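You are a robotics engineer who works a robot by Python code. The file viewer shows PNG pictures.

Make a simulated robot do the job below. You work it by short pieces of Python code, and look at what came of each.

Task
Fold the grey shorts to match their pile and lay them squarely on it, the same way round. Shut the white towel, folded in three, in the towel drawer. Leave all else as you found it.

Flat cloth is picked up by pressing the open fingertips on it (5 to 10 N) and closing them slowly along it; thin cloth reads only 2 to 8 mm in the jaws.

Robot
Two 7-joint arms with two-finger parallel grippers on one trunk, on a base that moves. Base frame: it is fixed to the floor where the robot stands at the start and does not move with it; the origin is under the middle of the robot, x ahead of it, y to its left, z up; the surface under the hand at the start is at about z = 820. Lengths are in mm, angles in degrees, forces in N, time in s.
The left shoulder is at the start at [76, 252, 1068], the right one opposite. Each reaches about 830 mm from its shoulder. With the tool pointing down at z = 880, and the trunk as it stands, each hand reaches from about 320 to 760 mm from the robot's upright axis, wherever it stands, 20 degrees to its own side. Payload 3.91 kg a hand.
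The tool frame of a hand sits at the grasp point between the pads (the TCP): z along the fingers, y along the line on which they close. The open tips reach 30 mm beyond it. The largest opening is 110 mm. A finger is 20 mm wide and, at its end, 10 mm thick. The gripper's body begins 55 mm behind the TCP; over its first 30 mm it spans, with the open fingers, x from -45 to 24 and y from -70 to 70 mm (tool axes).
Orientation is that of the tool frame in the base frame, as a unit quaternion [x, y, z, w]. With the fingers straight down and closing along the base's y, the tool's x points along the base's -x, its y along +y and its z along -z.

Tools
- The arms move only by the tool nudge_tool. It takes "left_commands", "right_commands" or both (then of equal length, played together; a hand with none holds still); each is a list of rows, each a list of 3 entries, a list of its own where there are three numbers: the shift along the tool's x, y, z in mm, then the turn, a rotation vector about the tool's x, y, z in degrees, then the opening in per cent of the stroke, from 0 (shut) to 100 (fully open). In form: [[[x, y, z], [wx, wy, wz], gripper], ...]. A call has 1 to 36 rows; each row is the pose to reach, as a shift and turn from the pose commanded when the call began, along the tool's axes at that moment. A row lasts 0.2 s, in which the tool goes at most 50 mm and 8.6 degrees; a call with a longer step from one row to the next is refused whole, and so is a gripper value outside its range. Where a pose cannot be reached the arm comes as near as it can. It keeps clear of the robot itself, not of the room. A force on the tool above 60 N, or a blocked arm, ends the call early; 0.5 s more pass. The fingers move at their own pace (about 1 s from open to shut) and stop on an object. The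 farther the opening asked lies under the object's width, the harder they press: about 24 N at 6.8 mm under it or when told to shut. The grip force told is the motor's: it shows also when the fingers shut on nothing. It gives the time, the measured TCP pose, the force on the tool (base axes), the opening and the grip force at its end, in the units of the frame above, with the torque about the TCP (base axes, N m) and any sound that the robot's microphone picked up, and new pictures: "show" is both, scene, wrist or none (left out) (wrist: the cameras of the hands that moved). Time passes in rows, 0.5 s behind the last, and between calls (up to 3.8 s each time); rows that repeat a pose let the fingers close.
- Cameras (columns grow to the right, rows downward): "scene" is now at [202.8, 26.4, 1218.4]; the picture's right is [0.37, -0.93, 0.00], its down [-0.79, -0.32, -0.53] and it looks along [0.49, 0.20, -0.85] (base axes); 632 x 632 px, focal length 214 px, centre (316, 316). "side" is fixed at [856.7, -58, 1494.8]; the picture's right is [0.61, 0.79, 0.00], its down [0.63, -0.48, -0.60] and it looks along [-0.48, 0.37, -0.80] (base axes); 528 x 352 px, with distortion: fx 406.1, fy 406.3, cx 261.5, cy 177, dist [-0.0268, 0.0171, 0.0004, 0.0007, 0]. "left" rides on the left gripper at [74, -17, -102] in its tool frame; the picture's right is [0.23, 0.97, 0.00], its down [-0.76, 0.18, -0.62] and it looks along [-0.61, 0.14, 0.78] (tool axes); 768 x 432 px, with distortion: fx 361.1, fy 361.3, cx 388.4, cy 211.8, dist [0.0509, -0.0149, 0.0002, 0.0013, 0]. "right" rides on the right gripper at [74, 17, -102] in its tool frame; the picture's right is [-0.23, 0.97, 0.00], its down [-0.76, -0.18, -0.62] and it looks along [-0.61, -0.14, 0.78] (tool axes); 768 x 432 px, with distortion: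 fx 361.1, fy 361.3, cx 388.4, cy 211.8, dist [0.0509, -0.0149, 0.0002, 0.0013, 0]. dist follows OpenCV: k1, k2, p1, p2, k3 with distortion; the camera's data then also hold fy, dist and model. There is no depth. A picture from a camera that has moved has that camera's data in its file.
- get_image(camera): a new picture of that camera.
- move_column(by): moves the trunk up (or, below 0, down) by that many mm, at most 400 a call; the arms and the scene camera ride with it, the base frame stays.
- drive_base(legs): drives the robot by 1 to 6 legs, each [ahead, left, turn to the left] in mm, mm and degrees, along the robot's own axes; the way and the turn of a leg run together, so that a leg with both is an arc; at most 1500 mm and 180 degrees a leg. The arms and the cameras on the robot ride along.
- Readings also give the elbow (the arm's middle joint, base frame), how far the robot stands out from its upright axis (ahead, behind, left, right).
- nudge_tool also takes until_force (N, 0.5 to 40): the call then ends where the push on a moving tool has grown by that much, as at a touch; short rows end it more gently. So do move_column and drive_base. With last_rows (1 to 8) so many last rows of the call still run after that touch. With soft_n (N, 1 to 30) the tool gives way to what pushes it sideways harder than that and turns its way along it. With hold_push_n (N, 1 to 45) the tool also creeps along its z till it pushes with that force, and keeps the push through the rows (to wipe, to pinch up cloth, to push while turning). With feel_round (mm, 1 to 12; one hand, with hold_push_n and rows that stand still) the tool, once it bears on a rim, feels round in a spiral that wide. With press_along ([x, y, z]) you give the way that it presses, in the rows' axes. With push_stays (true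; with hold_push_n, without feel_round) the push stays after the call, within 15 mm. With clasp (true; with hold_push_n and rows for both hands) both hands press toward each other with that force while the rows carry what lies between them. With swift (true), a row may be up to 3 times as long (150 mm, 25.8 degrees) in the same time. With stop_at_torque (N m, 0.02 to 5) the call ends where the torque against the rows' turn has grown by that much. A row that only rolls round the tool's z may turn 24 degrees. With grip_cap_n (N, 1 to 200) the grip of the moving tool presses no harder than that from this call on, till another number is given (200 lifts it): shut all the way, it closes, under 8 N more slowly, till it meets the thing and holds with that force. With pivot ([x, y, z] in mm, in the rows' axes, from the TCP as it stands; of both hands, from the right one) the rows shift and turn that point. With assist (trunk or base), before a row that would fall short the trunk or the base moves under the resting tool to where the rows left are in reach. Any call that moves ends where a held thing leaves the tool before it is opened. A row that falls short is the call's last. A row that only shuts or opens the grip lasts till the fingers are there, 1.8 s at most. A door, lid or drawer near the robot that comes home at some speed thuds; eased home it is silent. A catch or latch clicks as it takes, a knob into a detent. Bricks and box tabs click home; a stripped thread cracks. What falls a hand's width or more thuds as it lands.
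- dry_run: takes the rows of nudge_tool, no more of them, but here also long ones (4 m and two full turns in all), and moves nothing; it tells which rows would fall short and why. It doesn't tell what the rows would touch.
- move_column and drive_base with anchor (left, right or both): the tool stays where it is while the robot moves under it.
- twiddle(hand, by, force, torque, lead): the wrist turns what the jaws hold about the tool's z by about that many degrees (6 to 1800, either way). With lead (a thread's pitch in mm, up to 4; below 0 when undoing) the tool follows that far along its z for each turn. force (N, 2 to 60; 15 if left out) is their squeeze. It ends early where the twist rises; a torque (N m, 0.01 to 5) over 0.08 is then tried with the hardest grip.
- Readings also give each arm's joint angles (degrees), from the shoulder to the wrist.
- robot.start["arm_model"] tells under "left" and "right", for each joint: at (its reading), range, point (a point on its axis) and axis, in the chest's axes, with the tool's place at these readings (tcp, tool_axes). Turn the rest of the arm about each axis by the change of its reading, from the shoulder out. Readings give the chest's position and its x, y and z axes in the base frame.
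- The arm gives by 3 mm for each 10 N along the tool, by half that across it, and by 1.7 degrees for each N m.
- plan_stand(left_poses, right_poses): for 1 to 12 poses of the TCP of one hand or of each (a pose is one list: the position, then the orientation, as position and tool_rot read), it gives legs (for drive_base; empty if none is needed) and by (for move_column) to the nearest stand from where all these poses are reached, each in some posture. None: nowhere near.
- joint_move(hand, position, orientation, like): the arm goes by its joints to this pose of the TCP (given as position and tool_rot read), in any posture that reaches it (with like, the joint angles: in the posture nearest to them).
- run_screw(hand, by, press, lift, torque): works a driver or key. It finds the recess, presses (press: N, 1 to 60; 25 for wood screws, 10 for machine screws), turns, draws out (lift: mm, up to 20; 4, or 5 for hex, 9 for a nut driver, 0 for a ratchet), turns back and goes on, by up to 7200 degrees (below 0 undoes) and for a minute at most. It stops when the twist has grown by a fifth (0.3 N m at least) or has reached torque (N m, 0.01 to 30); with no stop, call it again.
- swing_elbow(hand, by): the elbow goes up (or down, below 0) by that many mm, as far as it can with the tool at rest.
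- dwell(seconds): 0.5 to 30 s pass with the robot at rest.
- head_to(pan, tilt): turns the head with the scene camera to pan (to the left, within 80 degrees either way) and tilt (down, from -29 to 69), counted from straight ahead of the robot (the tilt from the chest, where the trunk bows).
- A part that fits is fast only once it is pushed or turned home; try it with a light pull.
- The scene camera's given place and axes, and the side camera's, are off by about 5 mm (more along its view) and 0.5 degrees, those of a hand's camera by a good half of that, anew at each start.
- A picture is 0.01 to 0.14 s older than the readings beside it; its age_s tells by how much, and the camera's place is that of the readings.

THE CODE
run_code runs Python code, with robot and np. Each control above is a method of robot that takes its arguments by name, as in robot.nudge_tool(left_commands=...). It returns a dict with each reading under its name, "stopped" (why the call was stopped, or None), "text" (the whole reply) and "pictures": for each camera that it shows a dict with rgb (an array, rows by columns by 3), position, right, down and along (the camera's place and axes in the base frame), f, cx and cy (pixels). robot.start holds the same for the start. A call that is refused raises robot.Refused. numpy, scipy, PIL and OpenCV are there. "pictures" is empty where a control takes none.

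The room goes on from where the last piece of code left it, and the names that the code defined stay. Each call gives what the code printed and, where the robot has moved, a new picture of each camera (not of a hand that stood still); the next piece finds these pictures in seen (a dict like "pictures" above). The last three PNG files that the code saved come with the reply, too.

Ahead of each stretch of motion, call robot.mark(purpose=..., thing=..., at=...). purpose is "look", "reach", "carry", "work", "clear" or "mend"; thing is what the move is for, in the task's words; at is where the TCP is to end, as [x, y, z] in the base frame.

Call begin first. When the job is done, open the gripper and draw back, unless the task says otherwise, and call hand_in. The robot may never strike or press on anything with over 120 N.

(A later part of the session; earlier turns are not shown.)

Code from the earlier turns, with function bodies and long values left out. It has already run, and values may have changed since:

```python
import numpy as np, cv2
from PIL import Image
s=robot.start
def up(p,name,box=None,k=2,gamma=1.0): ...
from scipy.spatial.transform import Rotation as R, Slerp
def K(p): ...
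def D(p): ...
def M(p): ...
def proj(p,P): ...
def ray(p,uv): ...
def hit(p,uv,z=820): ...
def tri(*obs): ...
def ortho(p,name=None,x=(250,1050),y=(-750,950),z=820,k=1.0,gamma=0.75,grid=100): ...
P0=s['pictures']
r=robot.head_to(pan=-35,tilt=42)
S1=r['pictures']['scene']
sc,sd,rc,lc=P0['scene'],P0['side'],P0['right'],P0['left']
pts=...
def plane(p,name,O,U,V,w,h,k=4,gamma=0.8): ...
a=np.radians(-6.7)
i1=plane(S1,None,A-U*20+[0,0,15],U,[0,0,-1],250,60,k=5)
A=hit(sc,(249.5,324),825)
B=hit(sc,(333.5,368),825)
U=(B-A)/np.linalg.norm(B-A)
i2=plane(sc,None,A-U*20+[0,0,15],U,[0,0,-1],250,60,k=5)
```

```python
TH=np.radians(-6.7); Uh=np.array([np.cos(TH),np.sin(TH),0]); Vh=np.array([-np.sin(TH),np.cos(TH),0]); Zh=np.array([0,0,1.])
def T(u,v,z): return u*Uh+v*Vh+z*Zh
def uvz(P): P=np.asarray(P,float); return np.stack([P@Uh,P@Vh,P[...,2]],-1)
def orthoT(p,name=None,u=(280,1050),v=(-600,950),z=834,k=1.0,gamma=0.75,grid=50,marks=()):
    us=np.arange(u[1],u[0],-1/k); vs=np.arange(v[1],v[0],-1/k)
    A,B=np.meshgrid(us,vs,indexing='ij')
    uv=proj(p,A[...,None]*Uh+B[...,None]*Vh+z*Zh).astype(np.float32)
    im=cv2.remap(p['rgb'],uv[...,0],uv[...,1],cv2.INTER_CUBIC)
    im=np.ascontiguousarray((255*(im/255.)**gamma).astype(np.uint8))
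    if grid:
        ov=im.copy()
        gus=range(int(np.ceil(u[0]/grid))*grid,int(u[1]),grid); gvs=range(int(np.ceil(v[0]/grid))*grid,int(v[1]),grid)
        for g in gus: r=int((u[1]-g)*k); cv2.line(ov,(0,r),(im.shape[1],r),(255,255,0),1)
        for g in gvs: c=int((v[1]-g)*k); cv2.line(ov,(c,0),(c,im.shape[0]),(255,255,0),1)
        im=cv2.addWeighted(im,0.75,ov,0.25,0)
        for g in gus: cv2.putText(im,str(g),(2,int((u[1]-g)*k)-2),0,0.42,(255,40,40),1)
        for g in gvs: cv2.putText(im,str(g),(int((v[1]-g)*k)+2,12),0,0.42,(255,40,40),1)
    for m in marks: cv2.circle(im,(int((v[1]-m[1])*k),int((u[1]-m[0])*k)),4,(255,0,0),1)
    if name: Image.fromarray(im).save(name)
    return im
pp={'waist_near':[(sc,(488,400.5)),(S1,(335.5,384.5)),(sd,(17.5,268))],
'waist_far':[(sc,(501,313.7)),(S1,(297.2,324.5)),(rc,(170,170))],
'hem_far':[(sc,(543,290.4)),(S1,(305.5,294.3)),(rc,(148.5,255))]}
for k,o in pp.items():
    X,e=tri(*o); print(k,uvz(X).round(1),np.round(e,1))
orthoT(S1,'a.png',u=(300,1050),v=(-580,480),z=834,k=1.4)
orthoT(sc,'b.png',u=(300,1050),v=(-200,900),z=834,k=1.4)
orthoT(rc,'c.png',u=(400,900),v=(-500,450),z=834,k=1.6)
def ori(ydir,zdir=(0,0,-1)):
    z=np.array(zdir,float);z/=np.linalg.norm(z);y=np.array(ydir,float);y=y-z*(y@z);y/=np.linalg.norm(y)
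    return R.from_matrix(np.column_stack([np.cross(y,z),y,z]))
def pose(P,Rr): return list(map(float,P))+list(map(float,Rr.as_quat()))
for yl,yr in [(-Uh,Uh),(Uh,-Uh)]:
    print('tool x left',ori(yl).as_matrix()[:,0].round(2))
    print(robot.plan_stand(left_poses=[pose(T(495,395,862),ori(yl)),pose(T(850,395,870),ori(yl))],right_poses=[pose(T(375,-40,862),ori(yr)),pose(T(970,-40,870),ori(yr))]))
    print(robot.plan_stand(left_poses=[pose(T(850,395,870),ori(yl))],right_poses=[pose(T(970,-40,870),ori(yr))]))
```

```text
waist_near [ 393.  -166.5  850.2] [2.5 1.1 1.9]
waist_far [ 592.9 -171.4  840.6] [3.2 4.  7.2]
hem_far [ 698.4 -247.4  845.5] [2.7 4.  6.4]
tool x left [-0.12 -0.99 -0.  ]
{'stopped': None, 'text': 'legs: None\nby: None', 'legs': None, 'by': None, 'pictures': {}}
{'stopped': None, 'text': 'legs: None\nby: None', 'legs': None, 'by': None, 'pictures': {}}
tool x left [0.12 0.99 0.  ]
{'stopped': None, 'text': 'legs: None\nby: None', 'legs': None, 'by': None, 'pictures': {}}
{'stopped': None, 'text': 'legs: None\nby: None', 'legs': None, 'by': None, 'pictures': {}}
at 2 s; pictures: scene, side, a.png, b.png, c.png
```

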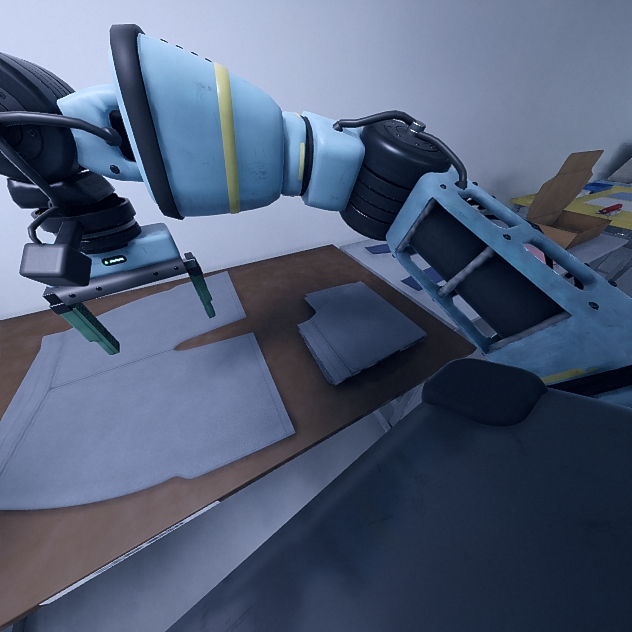

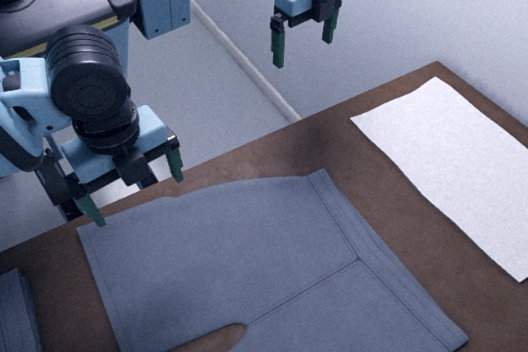

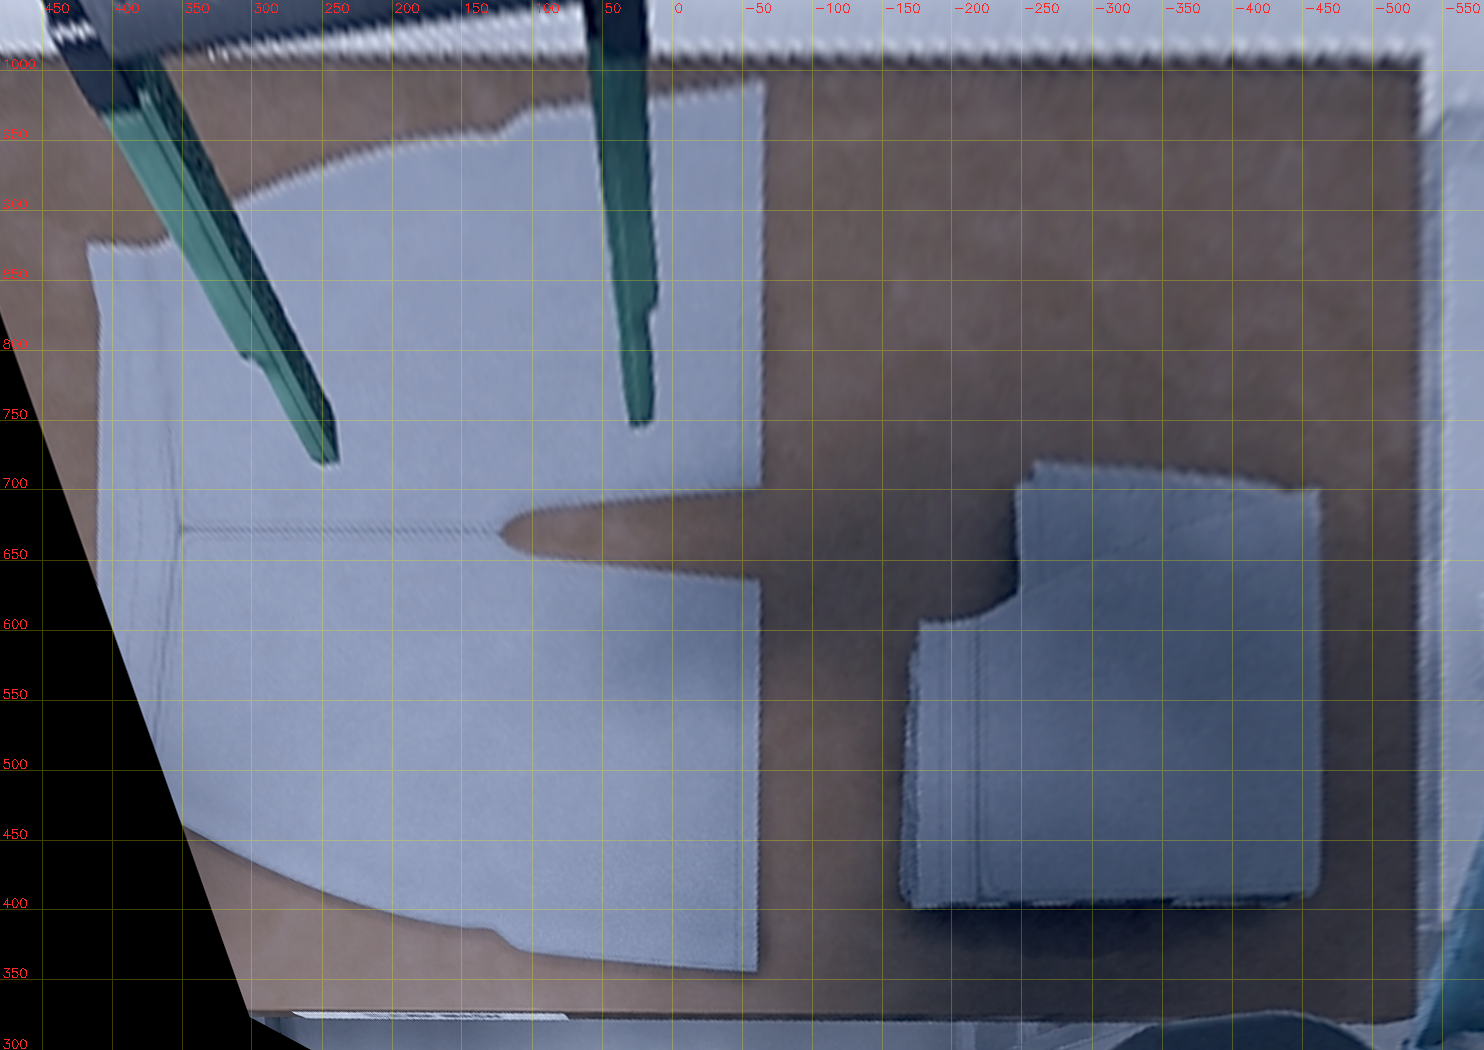

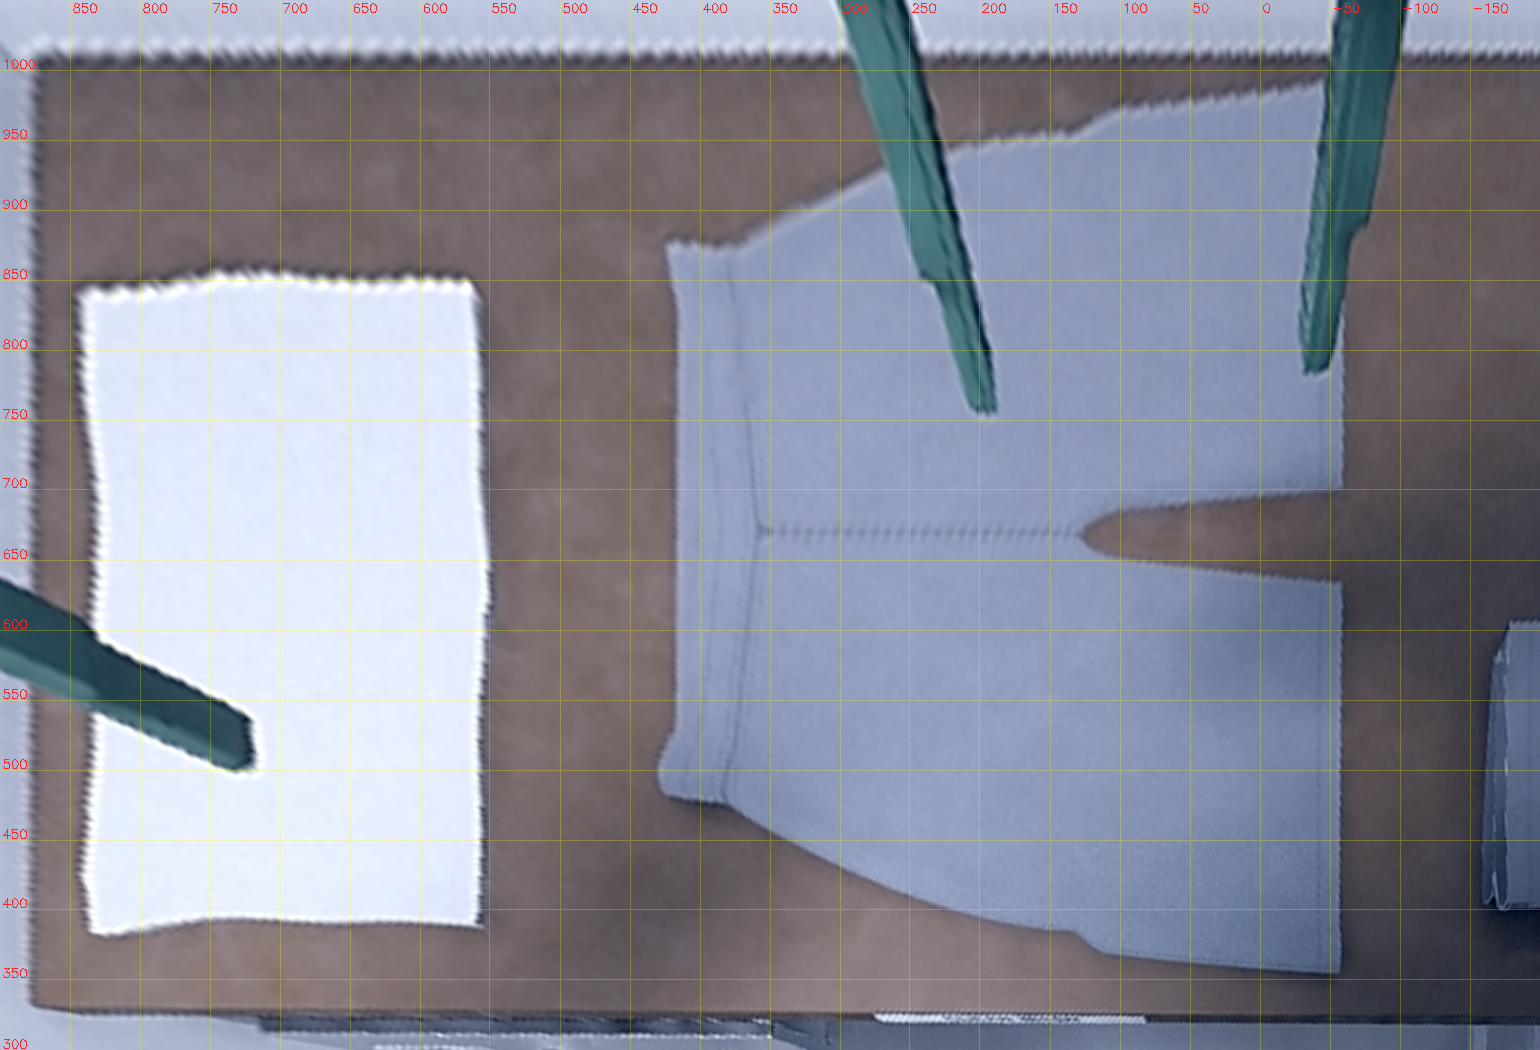

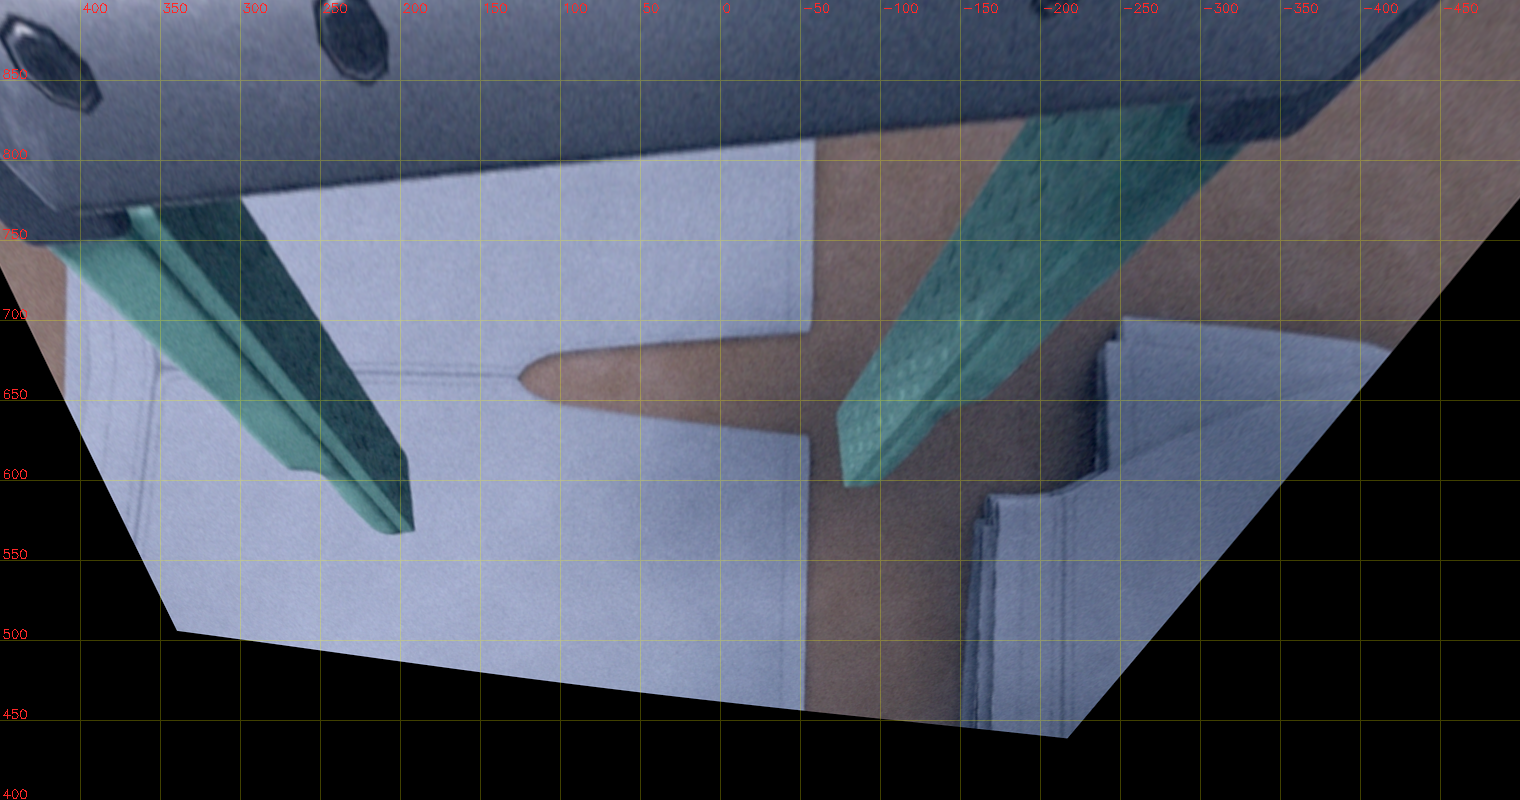

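```python
import time
t0=time.time()
for u in (750,800,850,900,950):
    a=robot.plan_stand(right_poses=[pose(T(u,-40,865),ori(Uh))])
    b=robot.plan_stand(left_poses=[pose(T(u,395,865),ori(Uh))])
    c=robot.plan_stand(right_poses=[pose(T(u,-40,865),ori(Vh,(0.5*Uh-0.866*Zh)))])
    print(u,a['legs'],a['by'],'|',b['legs'],b['by'],'|',c['legs'],c['by'],round(time.time()-t0,1))
```

```text
750 [[150.0, 75.0, 0.0]] 0.0 | [[225.0, 0.0, 0.0]] 0.0 | [[75.0, 0.0, 0.0]] 0.0 0.5
800 [[225.0, 0.0, 0.0]] 0.0 | [[225.0, 0.0, 0.0], [0.0, 0.0, -15.0]] 0.0 | [[150.0, 0.0, 0.0]] 0.0 1.0
850 [[150.0, 0.0, 0.0], [0.0, 0.0, 30.0]] 0.0 | [[225.0, 75.0, 0.0], [0.0, 0.0, -15.0]] 0.0 | [[150.0, 75.0, 0.0]] -100.0 1.5
900 [[225.0, 150.0, 0.0], [0.0, 0.0, 15.0]] 0.0 | [[225.0, 150.0, 0.0], [0.0, 0.0, -30.0]] 0.0 | [[225.0, 0.0, 0.0]] 0.0 2.0
950 [[225.0, 150.0, 0.0], [0.0, 0.0, 15.0]] 0.0 | [[225.0, 150.0, 0.0], [0.0, 0.0, -30.0]] 0.0 | [[150.0, 0.0, 0.0], [0.0, 0.0, 30.0]] 0.0 2.4
at 2 s; pictures: scene, side
```

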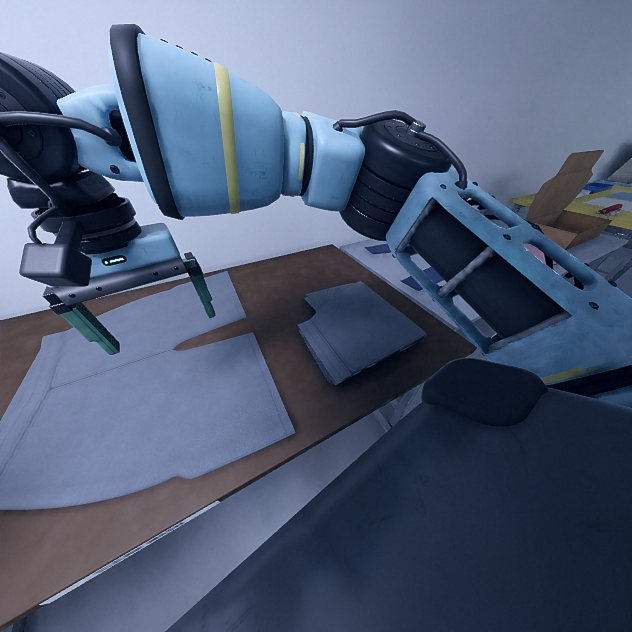

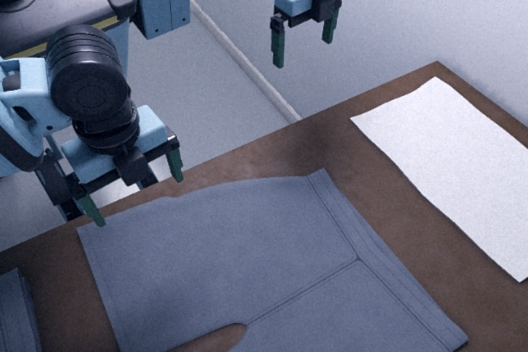

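```python
def avg(cam,n=6):
    ps=[robot.get_image(camera=cam)['pictures'][cam] for _ in range(n)]
    p=dict(ps[-1]); p['rgb']=np.mean([q['rgb'] for q in ps],0).round().astype(np.uint8); return p
sdA=avg('side')
up(sdA,'a.png',(0,0,264,260),5,0.6)
CP=np.array(s['chest position']);CA=np.array(s['chest axes']).T
for px in [(0,58),(60,38),(117,18),(128,30),(125,80),(110,70),(150,180),(70,215),(100,190)]:
    d=ray(sd,px)
    print(px,[ (sd['position']+d*(z-sd['position'][2])/d[2]).round(0).tolist() for z in (1000,900,800,600,400,250)])
# arm model
AM=s['arm_model']
def fk(hand,q,full=False):
    m=AM[hand]; Rm=np.eye(3); t=np.zeros(3); pts=[];axs=[]
    for i in range(7):
        a=np.array(m['axis'][i]);a=a/np.linalg.norm(a);p=np.array(m['point'][i])
        pts.append(Rm@p+t);axs.append(Rm@a)
        Ri=R.from_rotvec(a*np.radians(q[i]-m['at'][i])).as_matrix()
        t=t+Rm@(p-Ri@p); Rm=Rm@Ri
    P=Rm@np.array(m['tcp'])+t; O=Rm@np.array(m['tool_axes']).T
    return (P,O,np.array(pts),np.array(axs)) if full else (P,O)
for h in ('left','right'):
    P,O,pts_,ax=fk(h,s[h+'_joint angles'],True); print(CP+CA@P,(CA@O).round(2),(CP+pts_@CA.T).round(0))
```

```text
(0, 58) [[6.0, -64.0, 1000.0], [-166.0, -65.0, 900.0], [-338.0, -66.0, 800.0], [-682.0, -68.0, 600.0], [-1026.0, -71.0, 400.0], [-1284.0, -72.0, 250.0]]
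(60, 38) [[14.0, 56.0, 1000.0], [-157.0, 80.0, 900.0], [-327.0, 103.0, 800.0], [-668.0, 149.0, 600.0], [-1008.0, 195.0, 400.0], [-1264.0, 230.0, 250.0]]
(117, 18) [[18.0, 183.0, 1000.0], [-151.0, 232.0, 900.0], [-321.0, 281.0, 800.0], [-660.0, 379.0, 600.0], [-999.0, 476.0, 400.0], [-1253.0, 549.0, 250.0]]
(128, 30) [[75.0, 182.0, 1000.0], [-83.0, 231.0, 900.0], [-241.0, 279.0, 800.0], [-557.0, 376.0, 600.0], [-873.0, 473.0, 400.0], [-1110.0, 546.0, 250.0]]
(125, 80) [[222.0, 105.0, 1000.0], [93.0, 138.0, 900.0], [-35.0, 171.0, 800.0], [-292.0, 236.0, 600.0], [-549.0, 302.0, 400.0], [-741.0, 352.0, 250.0]]
(110, 70) [[177.0, 95.0, 1000.0], [39.0, 126.0, 900.0], [-98.0, 157.0, 800.0], [-373.0, 218.0, 600.0], [-648.0, 280.0, 400.0], [-854.0, 327.0, 250.0]]
(150, 180) [[460.0, 31.0, 1000.0], [380.0, 49.0, 900.0], [300.0, 67.0, 800.0], [139.0, 103.0, 600.0], [-21.0, 139.0, 400.0], [-141.0, 167.0, 250.0]]
(70, 215) [[446.0, -90.0, 1000.0], [363.0, -97.0, 900.0], [280.0, -103.0, 800.0], [114.0, -116.0, 600.0], [-52.0, -129.0, 400.0], [-176.0, -139.0, 250.0]]
(100, 190) [[431.0, -37.0, 1000.0], [345.0, -33.0, 900.0], [259.0, -29.0, 800.0], [87.0, -21.0, 600.0], [-85.0, -13.0, 400.0], [-214.0, -6.0, 250.0]]
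[ 395.17093083  395.02066405 1055.4768152 ] [[-1.    0.01  0.  ]
 [ 0.01  1.    0.  ]
 [-0.    0.   -1.  ]] [[  76.  182. 1068.]
 [  76.  252. 1068.]
 [  85.  344. 1105.]
 [ 134.  553. 1202.]
 [ 227.  517. 1225.]
 [ 395.  394. 1245.]
 [ 395.  394. 1190.]]
[ 500.09463835    3.32992699 1043.2457231 ] [[-1.    0.    0.01]
 [ 0.    1.    0.  ]
 [-0.01  0.   -1.  ]] [[  76. -182. 1068.]
 [  76. -252. 1068.]
 [ 169. -269. 1101.]
 [ 389. -281. 1180.]
 [ 443. -196. 1203.]
 [ 499.    3. 1233.]
 [ 499.    3. 1178.]]
at 2 s; pictures: a.png
```

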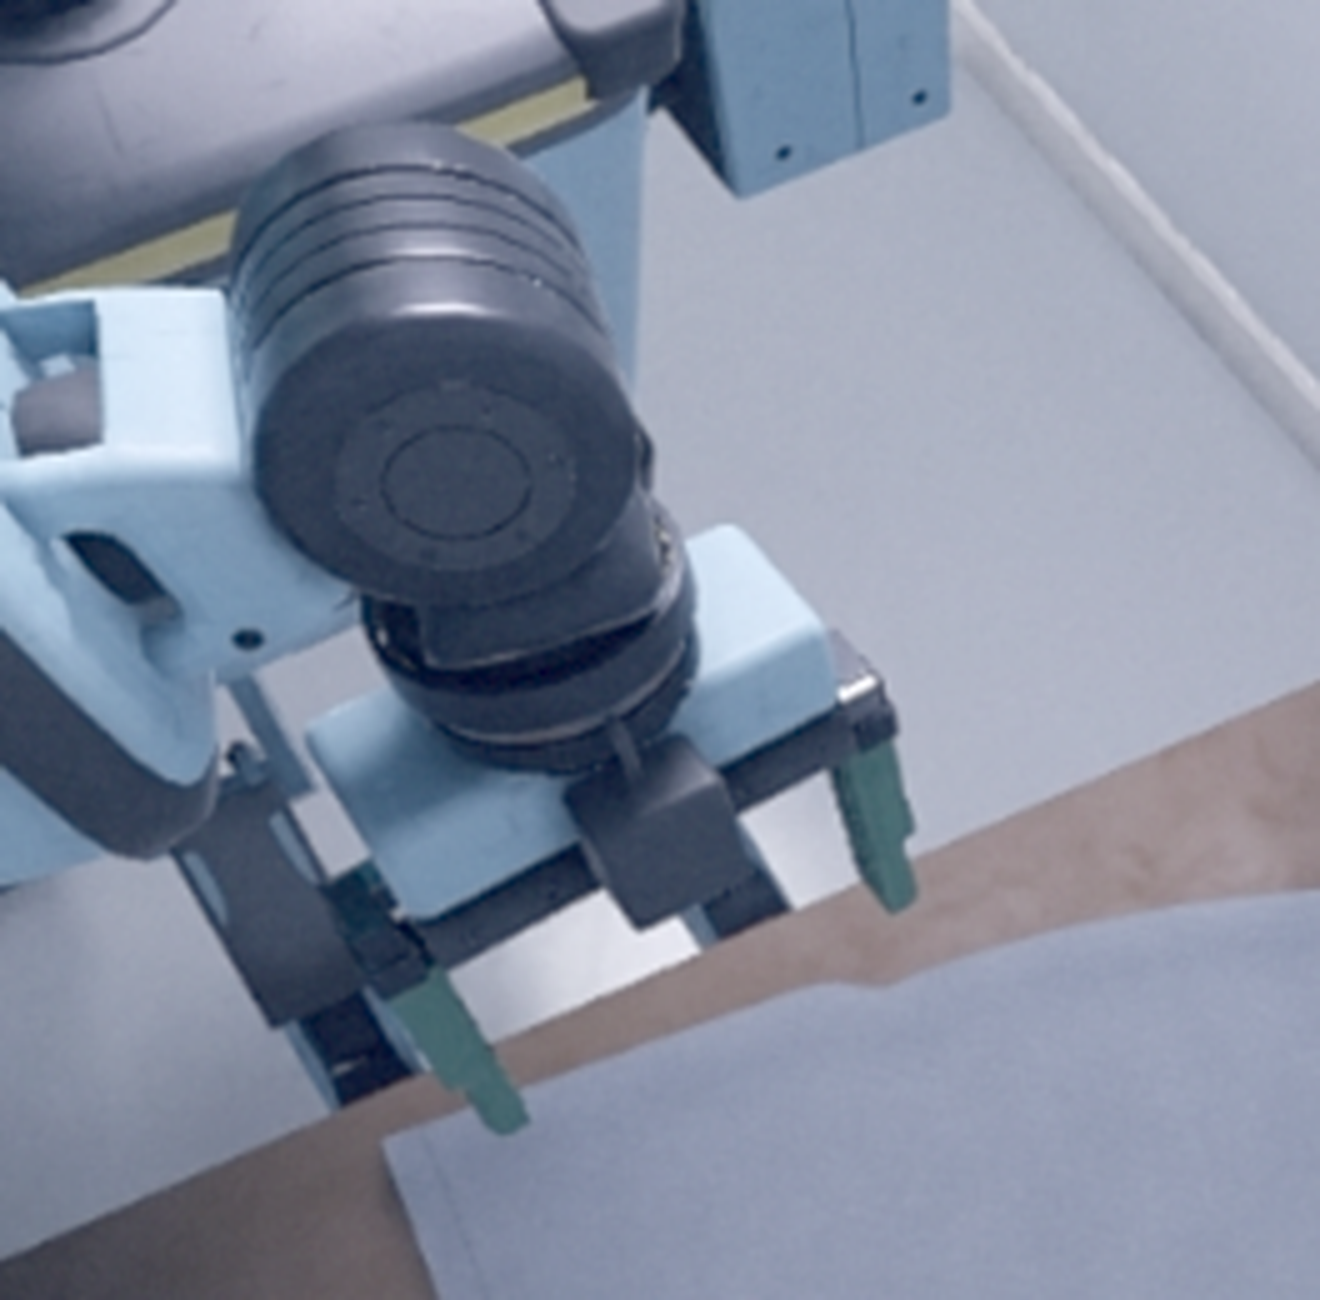

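```python
last=r
def keep(x):
    global last
    last=x; return x
def cur(h): return np.array(last[h+'_position'],float),R.from_quat(last[h+'_tool_rot'])
def brief(x=None):
    x=x or last
    print('t',x['t'],'stopped',x['stopped'],'base',x['robot x, y, heading'],'uv',uvz([*x['robot x, y, heading'][:2],0])[:2].round(0),'chest',x['chest position'],'out',x['stands out'])
    for h in ('left','right'):
        Rm=R.from_quat(x[h+'_tool_rot']).as_matrix()
        print(' ',h,'uvz',uvz(x[h+'_position']).round(1),'y',uvz(Rm[:,1]).round(2),'z',uvz(Rm[:,2]).round(2),'F',uvz(x[h+'_force']).round(1),'w',x[h+'_grip_width'],'ff',x[h+'_finger_force'],'q',x[h+'_joint angles'],'elb',uvz(x[h+'_elbow']).round(0))
    known=('t:','left_','right_','trunk travel','robot x','stands out','chest','head pan')
    for l in x['text'].split('\n'):
        if not l.startswith(known): print('  >>',l)
def leg_to(u,v,head=np.degrees(TH)):
    x,y,h=last['robot x, y, heading']; P=T(u,v,0); d=P[:2]-[x,y]; a=np.radians(h)
    d=np.array([[np.cos(a),np.sin(a)],[-np.sin(a),np.cos(a)]])@d
    th=np.radians(head-h)
    if abs(th)>1e-4:
        V=np.array([[np.sin(th),-(1-np.cos(th))],[1-np.cos(th),np.sin(th)]])/th
        d=np.linalg.solve(V,d)
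    return [float(round(d[0],1)),float(round(d[1],1)),float(round(head-h,2))]
leg=leg_to(-50,165); print(leg)
robot.mark(purpose='reach',thing='grey shorts',at=T(440,165,1045).round().tolist())
keep(robot.head_to(pan=0,tilt=50))
keep(robot.drive_base(legs=[leg])); brief()
S2=last['pictures']['scene']
sdB=avg('side'); up(sdB,'a.png',(0,0,400,260),3.5,0.6)
```

```text
[-41.7, 170.7, -7.0]
t 5.6 stopped None base [-30.9, 173.0, -6.8] uv [-51. 168.] chest [28.0, 166.5, 1078.0] out [540.0, 310.0, 630.0, 340.0]
  left uvz [ 345.8  562.5 1055.2] y [0.01 1.   0.  ] z [ 0.  0. -1.] F [ 0.1 -0.1 -0.1] w 110.0 ff 0.1 q [18.7, 112.8, 32.5, 115.8, 117.6, -95.6, 35.7] elb [  84.  721. 1202.]
  right uvz [ 449.9  170.  1043.5] y [0.01 1.   0.  ] z [ 0.01  0.   -1.  ] F [-0.1 -0.2  0. ] w 110.0 ff 0.0 q [141.4, 10.1, -87.4, 82.6, -71.9, 98.0, -105.5] elb [ 337. -113. 1180.]
at 6 s; pictures: scene, right, left, side, a.png
```

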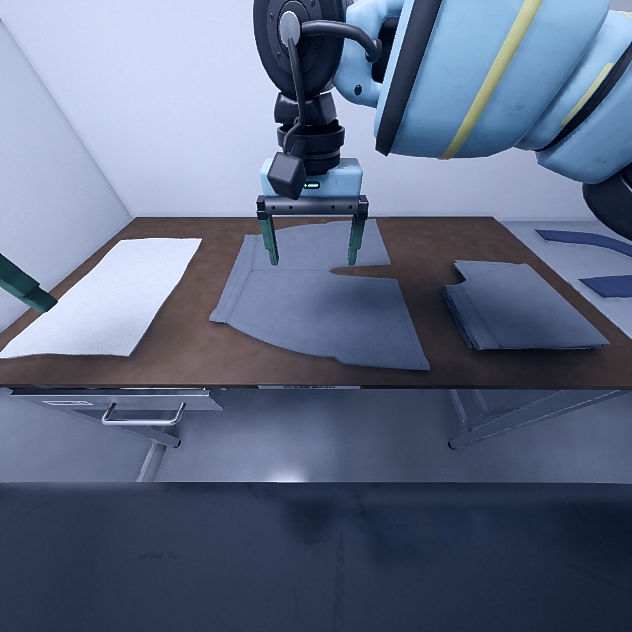

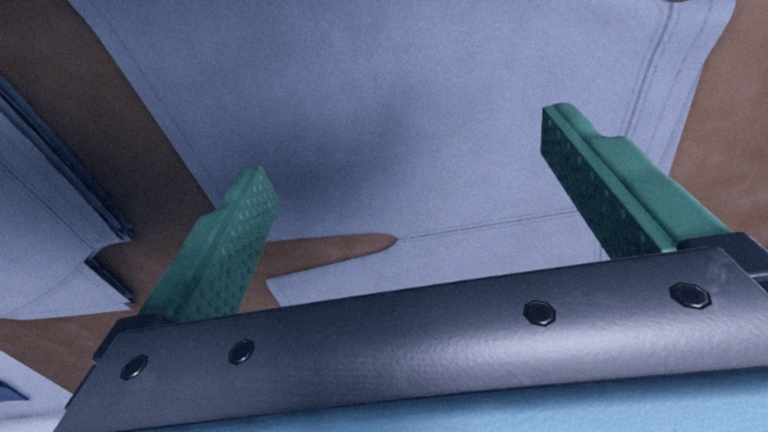

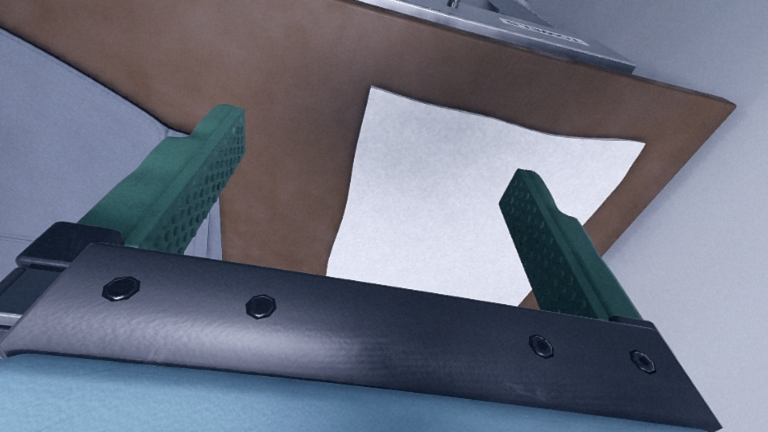

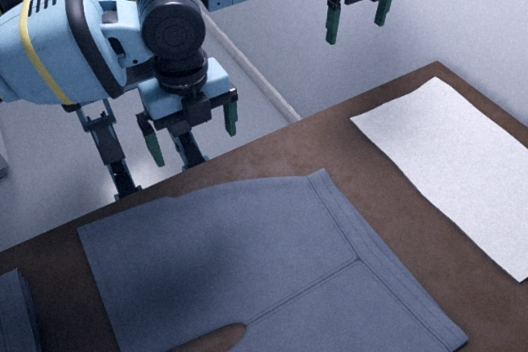

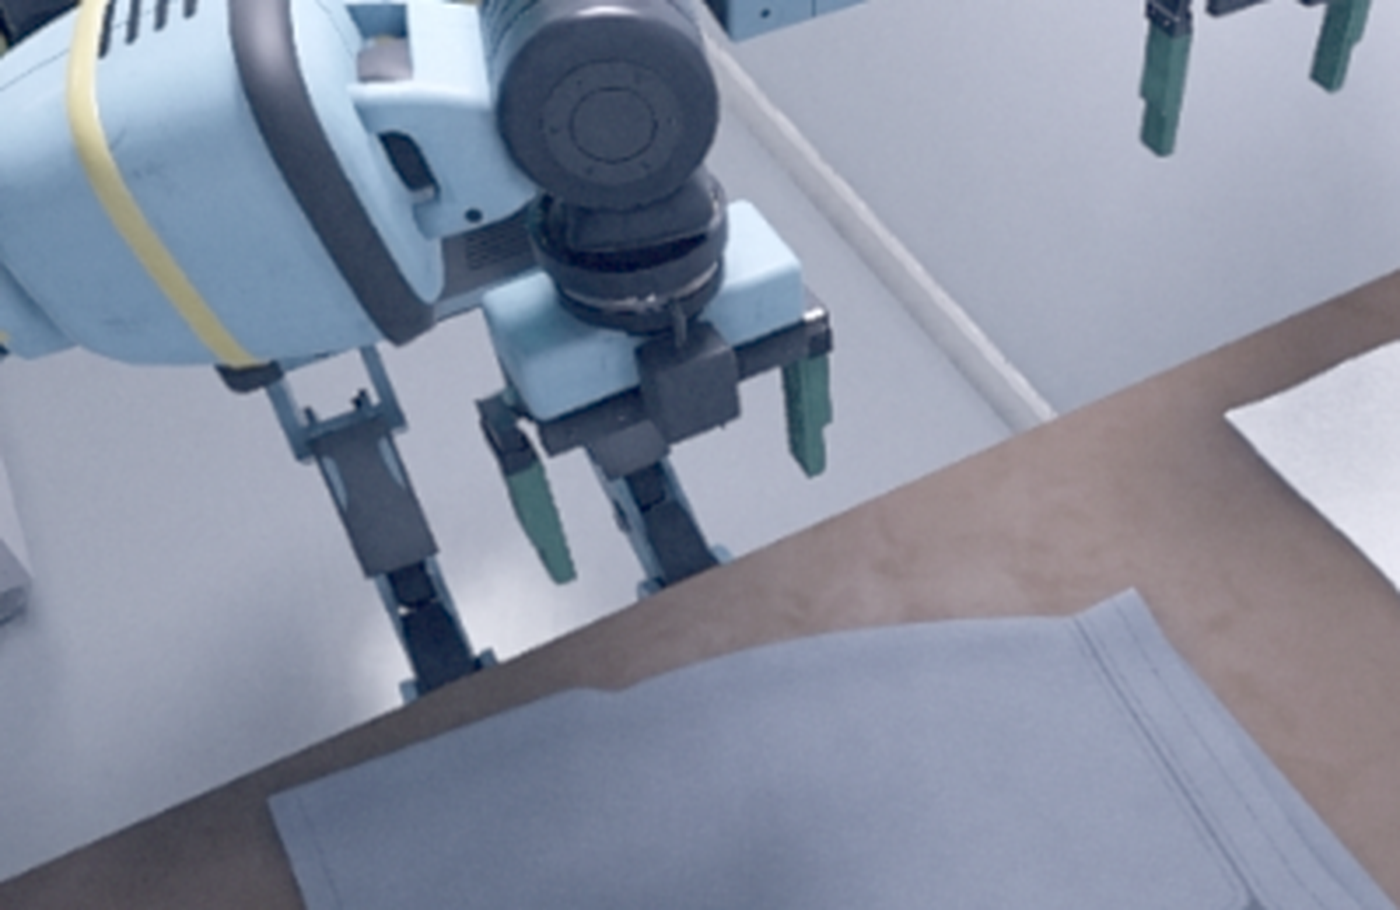

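```python
S2=avg('scene'); L2=avg('left'); R2=avg('right')
def inrobot(p,base):
    x,y,h=base; Rm=R.from_euler('z',-h,degrees=True); q=dict(p)
    q['position']=Rm.apply(p['position']-np.array([x,y,0]))
    for k in ('right','down','along'): q[k]=Rm.apply(p[k])
    return q
a_=inrobot(sdA,s['robot x, y, heading']); b_=inrobot(sdB,last['robot x, y, heading'])
print('knee',tri((a_,(55,205)),(b_,(105.1,164.3))))
print('hipframe',tri((a_,(60,158)),(b_,(116,121))))
i1=plane(S2,None,T(323,300,840),-Vh,[0,0,-1],260,50,k=5)
i2=plane(L2,None,T(335,800,840),-Vh,[0,0,-1],260,150,k=5)
Image.fromarray(np.vstack([i1,i2])).save('a.png')
up(S2,'b.png',(0,370,400,480),3.8,0.6)
orthoT(S2,'c.png',u=(300,1050),v=(-560,900),z=834,k=1.05)
```

```text
knee (array([  -1.41572001, -139.72511693,  534.93431846]), [0.784683890476161, 0.7846838904760295])
hipframe (array([-23.21842156, -62.20341832, 663.45642098]), [1.3489768874286385, 1.3489768874286412])
at 6 s; pictures: a.png, b.png, c.png
```

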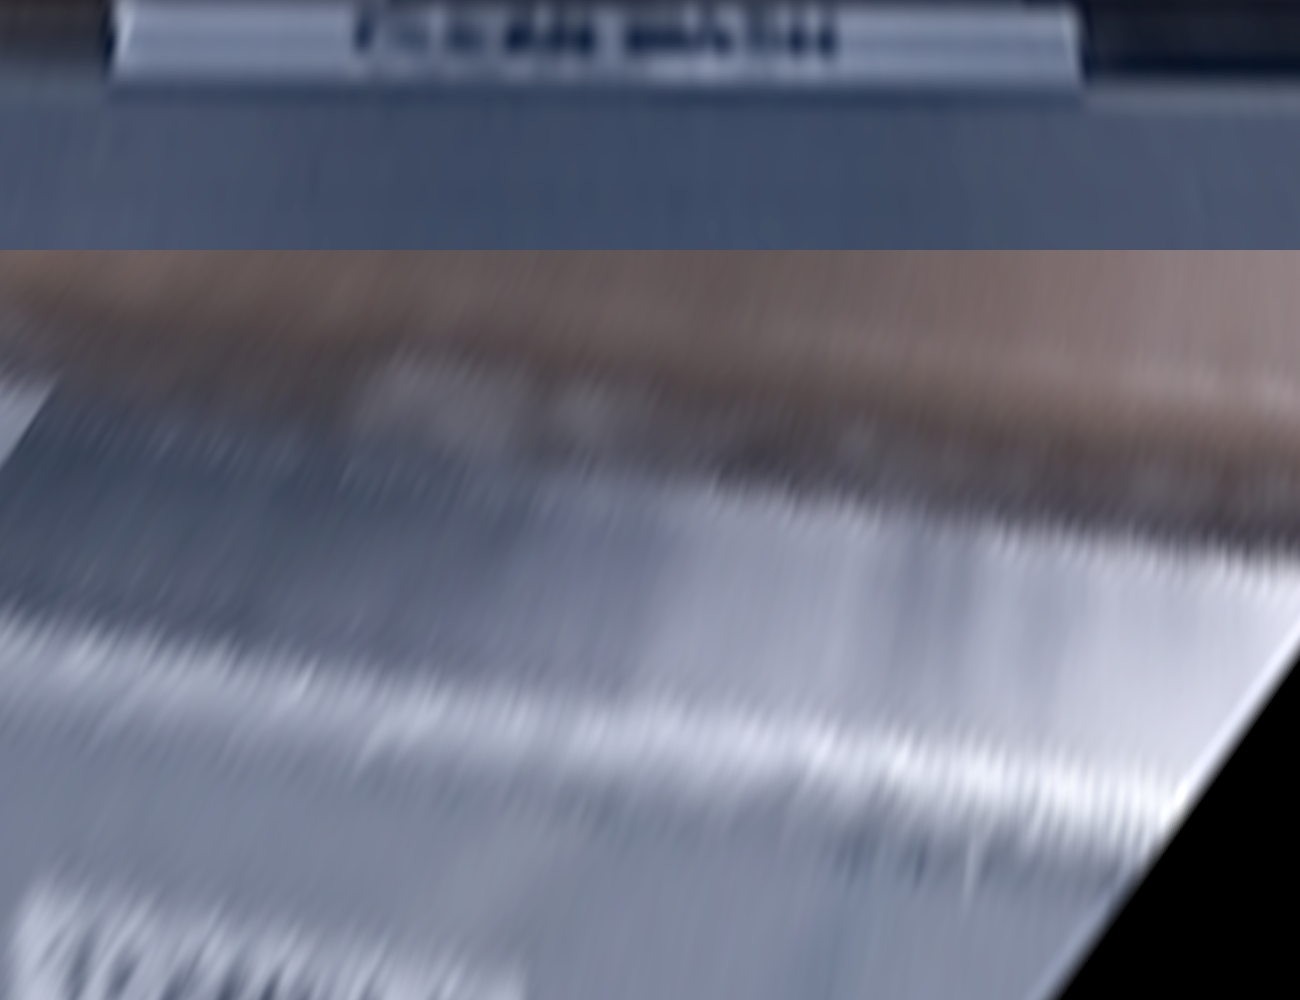

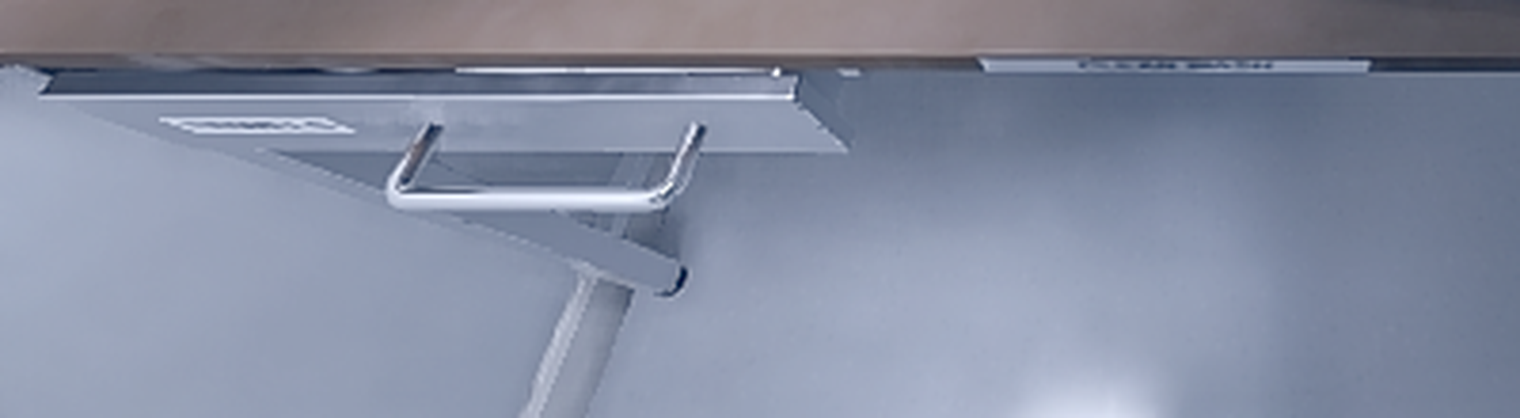

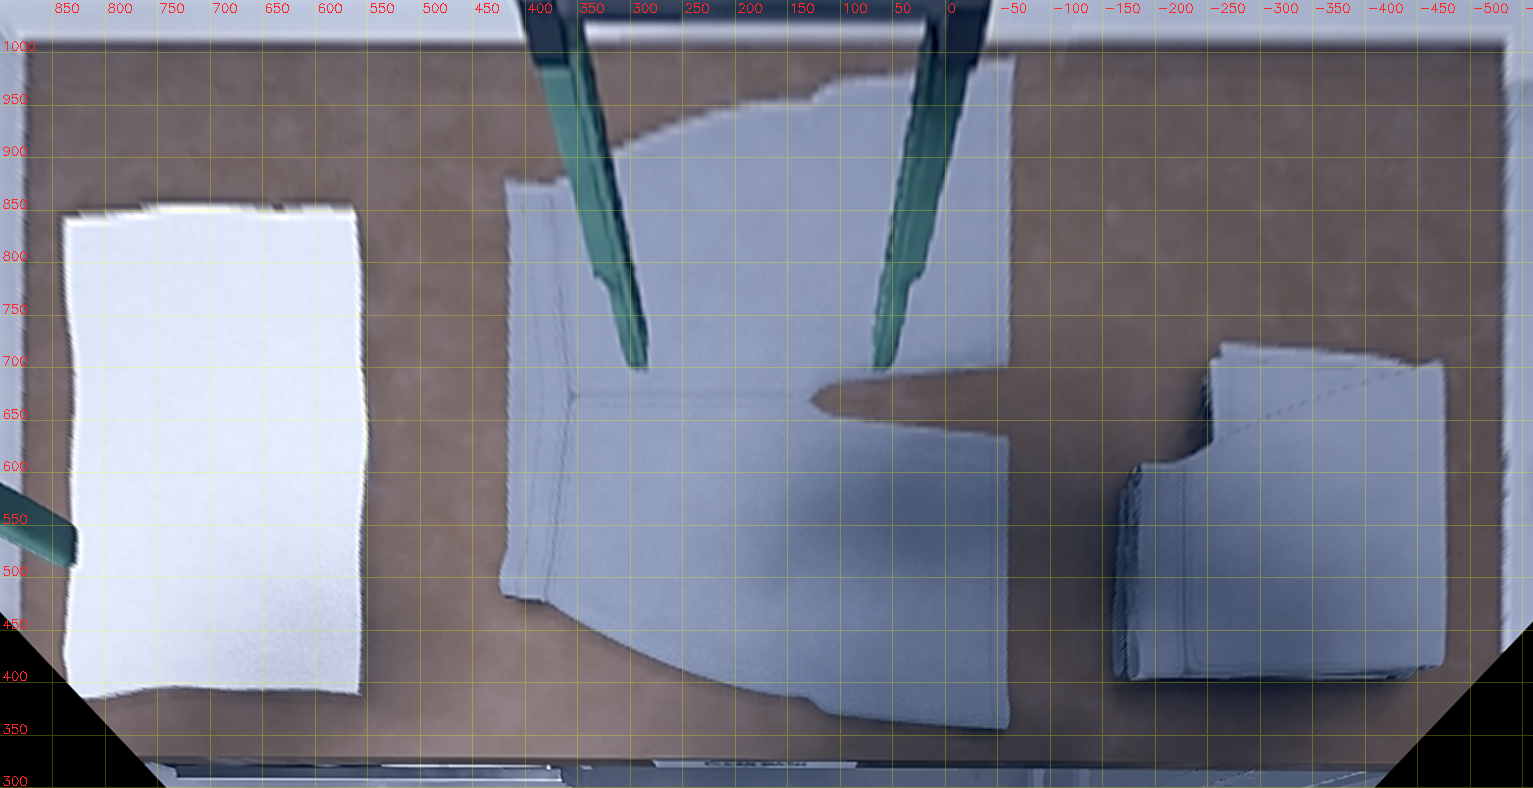

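```python
from scipy.interpolate import PchipInterpolator
def ease(n):
    t=np.arange(1,n+1)/n
    a=0.25  # trapezoid velocity
    vmax=1/(1-a)
    return np.where(t<a,vmax*t*t/(2*a),np.where(t>1-a,1-vmax*(1-t)**2/(2*a),vmax*(t-a/2)))
def torows(h,Ps,Rs,Gs):
    P0_,R0=cur(h); Ri=R0.inv()
    return [[Ri.apply(np.asarray(P)-P0_).round(2).tolist(),np.degrees((Ri*Rr).as_rotvec()).round(3).tolist(),float(np.clip(g,0,100))] for P,Rr,g in zip(Ps,Rs,Gs)]
GR={'left':100.,'right':100.}
def path(h,keys,n,ts=None,hold=0,g0=None,ss=None):
    """keys: list of (P,Rot or None,grip or None)"""
    P0_,R0=cur(h); Ps=[P0_];Rs=[R0];Gs=[GR[h] if g0 is None else g0]
    for P,Rr,g in keys:
        Ps.append(np.asarray(P,float) if P is not None else Ps[-1]);Rs.append(Rr if Rr is not None else Rs[-1]);Gs.append(g if g is not None else Gs[-1])
    Ps=np.array(Ps)
    if ts is None:
        d=[max(np.linalg.norm(Ps[i+1]-Ps[i]),np.degrees((Rs[i].inv()*Rs[i+1]).magnitude())*4,1) for i in range(len(Ps)-1)]
        ts=np.r_[0,np.cumsum(d)]/sum(d)
    else: ts=np.r_[0,ts]
    ss=ease(n) if ss is None else ss
    ss=np.clip(ss,0,1)
    P=PchipInterpolator(ts,Ps)(ss); Rr=Slerp(ts,R.concatenate(Rs))(ss); G=np.interp(ss,ts,Gs)
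    rows=torows(h,P,[Rr[i] for i in range(len(ss))],G.round(1))
    return rows+[rows[-1]]*hold
def chk(rows):
    p=np.array([[0,0,0]]+[r_[0] for r_ in rows]);w=R.from_rotvec(np.radians([[0,0,0]]+[r_[1] for r_ in rows]))
    return round(np.linalg.norm(np.diff(p,axis=0),axis=1).max(),1),round(np.degrees((w[:-1].inv()*w[1:]).magnitude()).max(),1)
def go(L=None,Rr=None,dry=False,**kw):
    a={}
    if L is not None:a['left_commands']=L
    if Rr is not None:a['right_commands']=Rr
    if dry:
        print([chk(x) for x in a.values()]); x=robot.dry_run(**a); print(x['text']); return x
    x=keep(robot.nudge_tool(**a,**kw))
    if L is not None: GR['left']=L[-1][2]
    if Rr is not None: GR['right']=Rr[-1][2]
    brief(); return x
OU=ori(Uh)
Lr=path('left',[(T(510,396,935),OU,45)],15); Rr_=path('right',[(T(390,-36,935),OU,45)],15)
go(Lr,Rr_,dry=True)
```

```text
[(np.float64(23.4), np.float64(7.9)), (np.float64(21.4), np.float64(8.0))]
every row is in reach
at 6 s; pictures: scene, side
```

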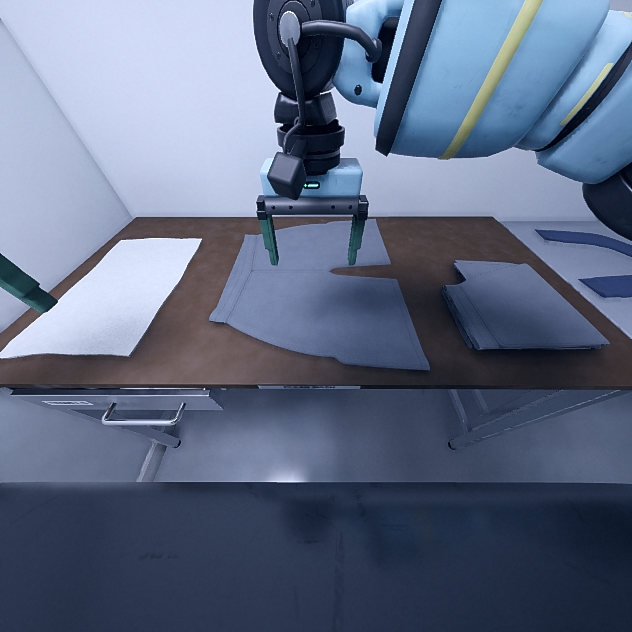

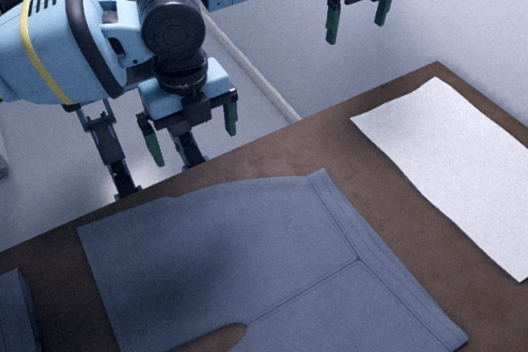

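```python
robot.mark(purpose='reach',thing='grey shorts',at=T(390,-36,863).round().tolist())
go(Lr,Rr_)
L3=avg('left',4);R3=avg('right',4);S3=avg('scene',4)
orthoT(L3,'a.png',u=(400,750),v=(150,500),z=833,k=3,grid=25)
orthoT(R3,'b.png',u=(300,750),v=(-500,50),z=833,k=2.4,grid=25)
```

```text
t 9.0 stopped None base [-31.0, 173.2, -6.8] uv [-51. 168.] chest [27.9, 166.3, 1078.6] out [620.0, 310.0, 510.0, 550.0]
  left uvz [510.  395.6 935.4] y [1. 0. 0.] z [ 0.  0. -1.] F [ 0.  -0.1  0.1] w 49.0 ff 0.0 q [-30.8, 143.2, 59.6, 92.3, 111.3, -76.8, -42.5] elb [ 284.  598. 1184.]
  right uvz [389.8 -36.3 934.7] y [1. 0. 0.] z [ 0.  0. -1.] F [-0.2 -0.   0.1] w 49.0 ff 0.1 q [140.6, 48.6, -101.7, 120.2, -78.4, 85.8, -20.5] elb [ 256. -314. 1140.]
  >> left joints allow a turn about the tool's z of: [130.0, -210.0]
  >> right joints allow a turn about the tool's z of: [200.0, -150.0]
at 9 s; pictures: scene, right, left, side, a.png, b.png
```

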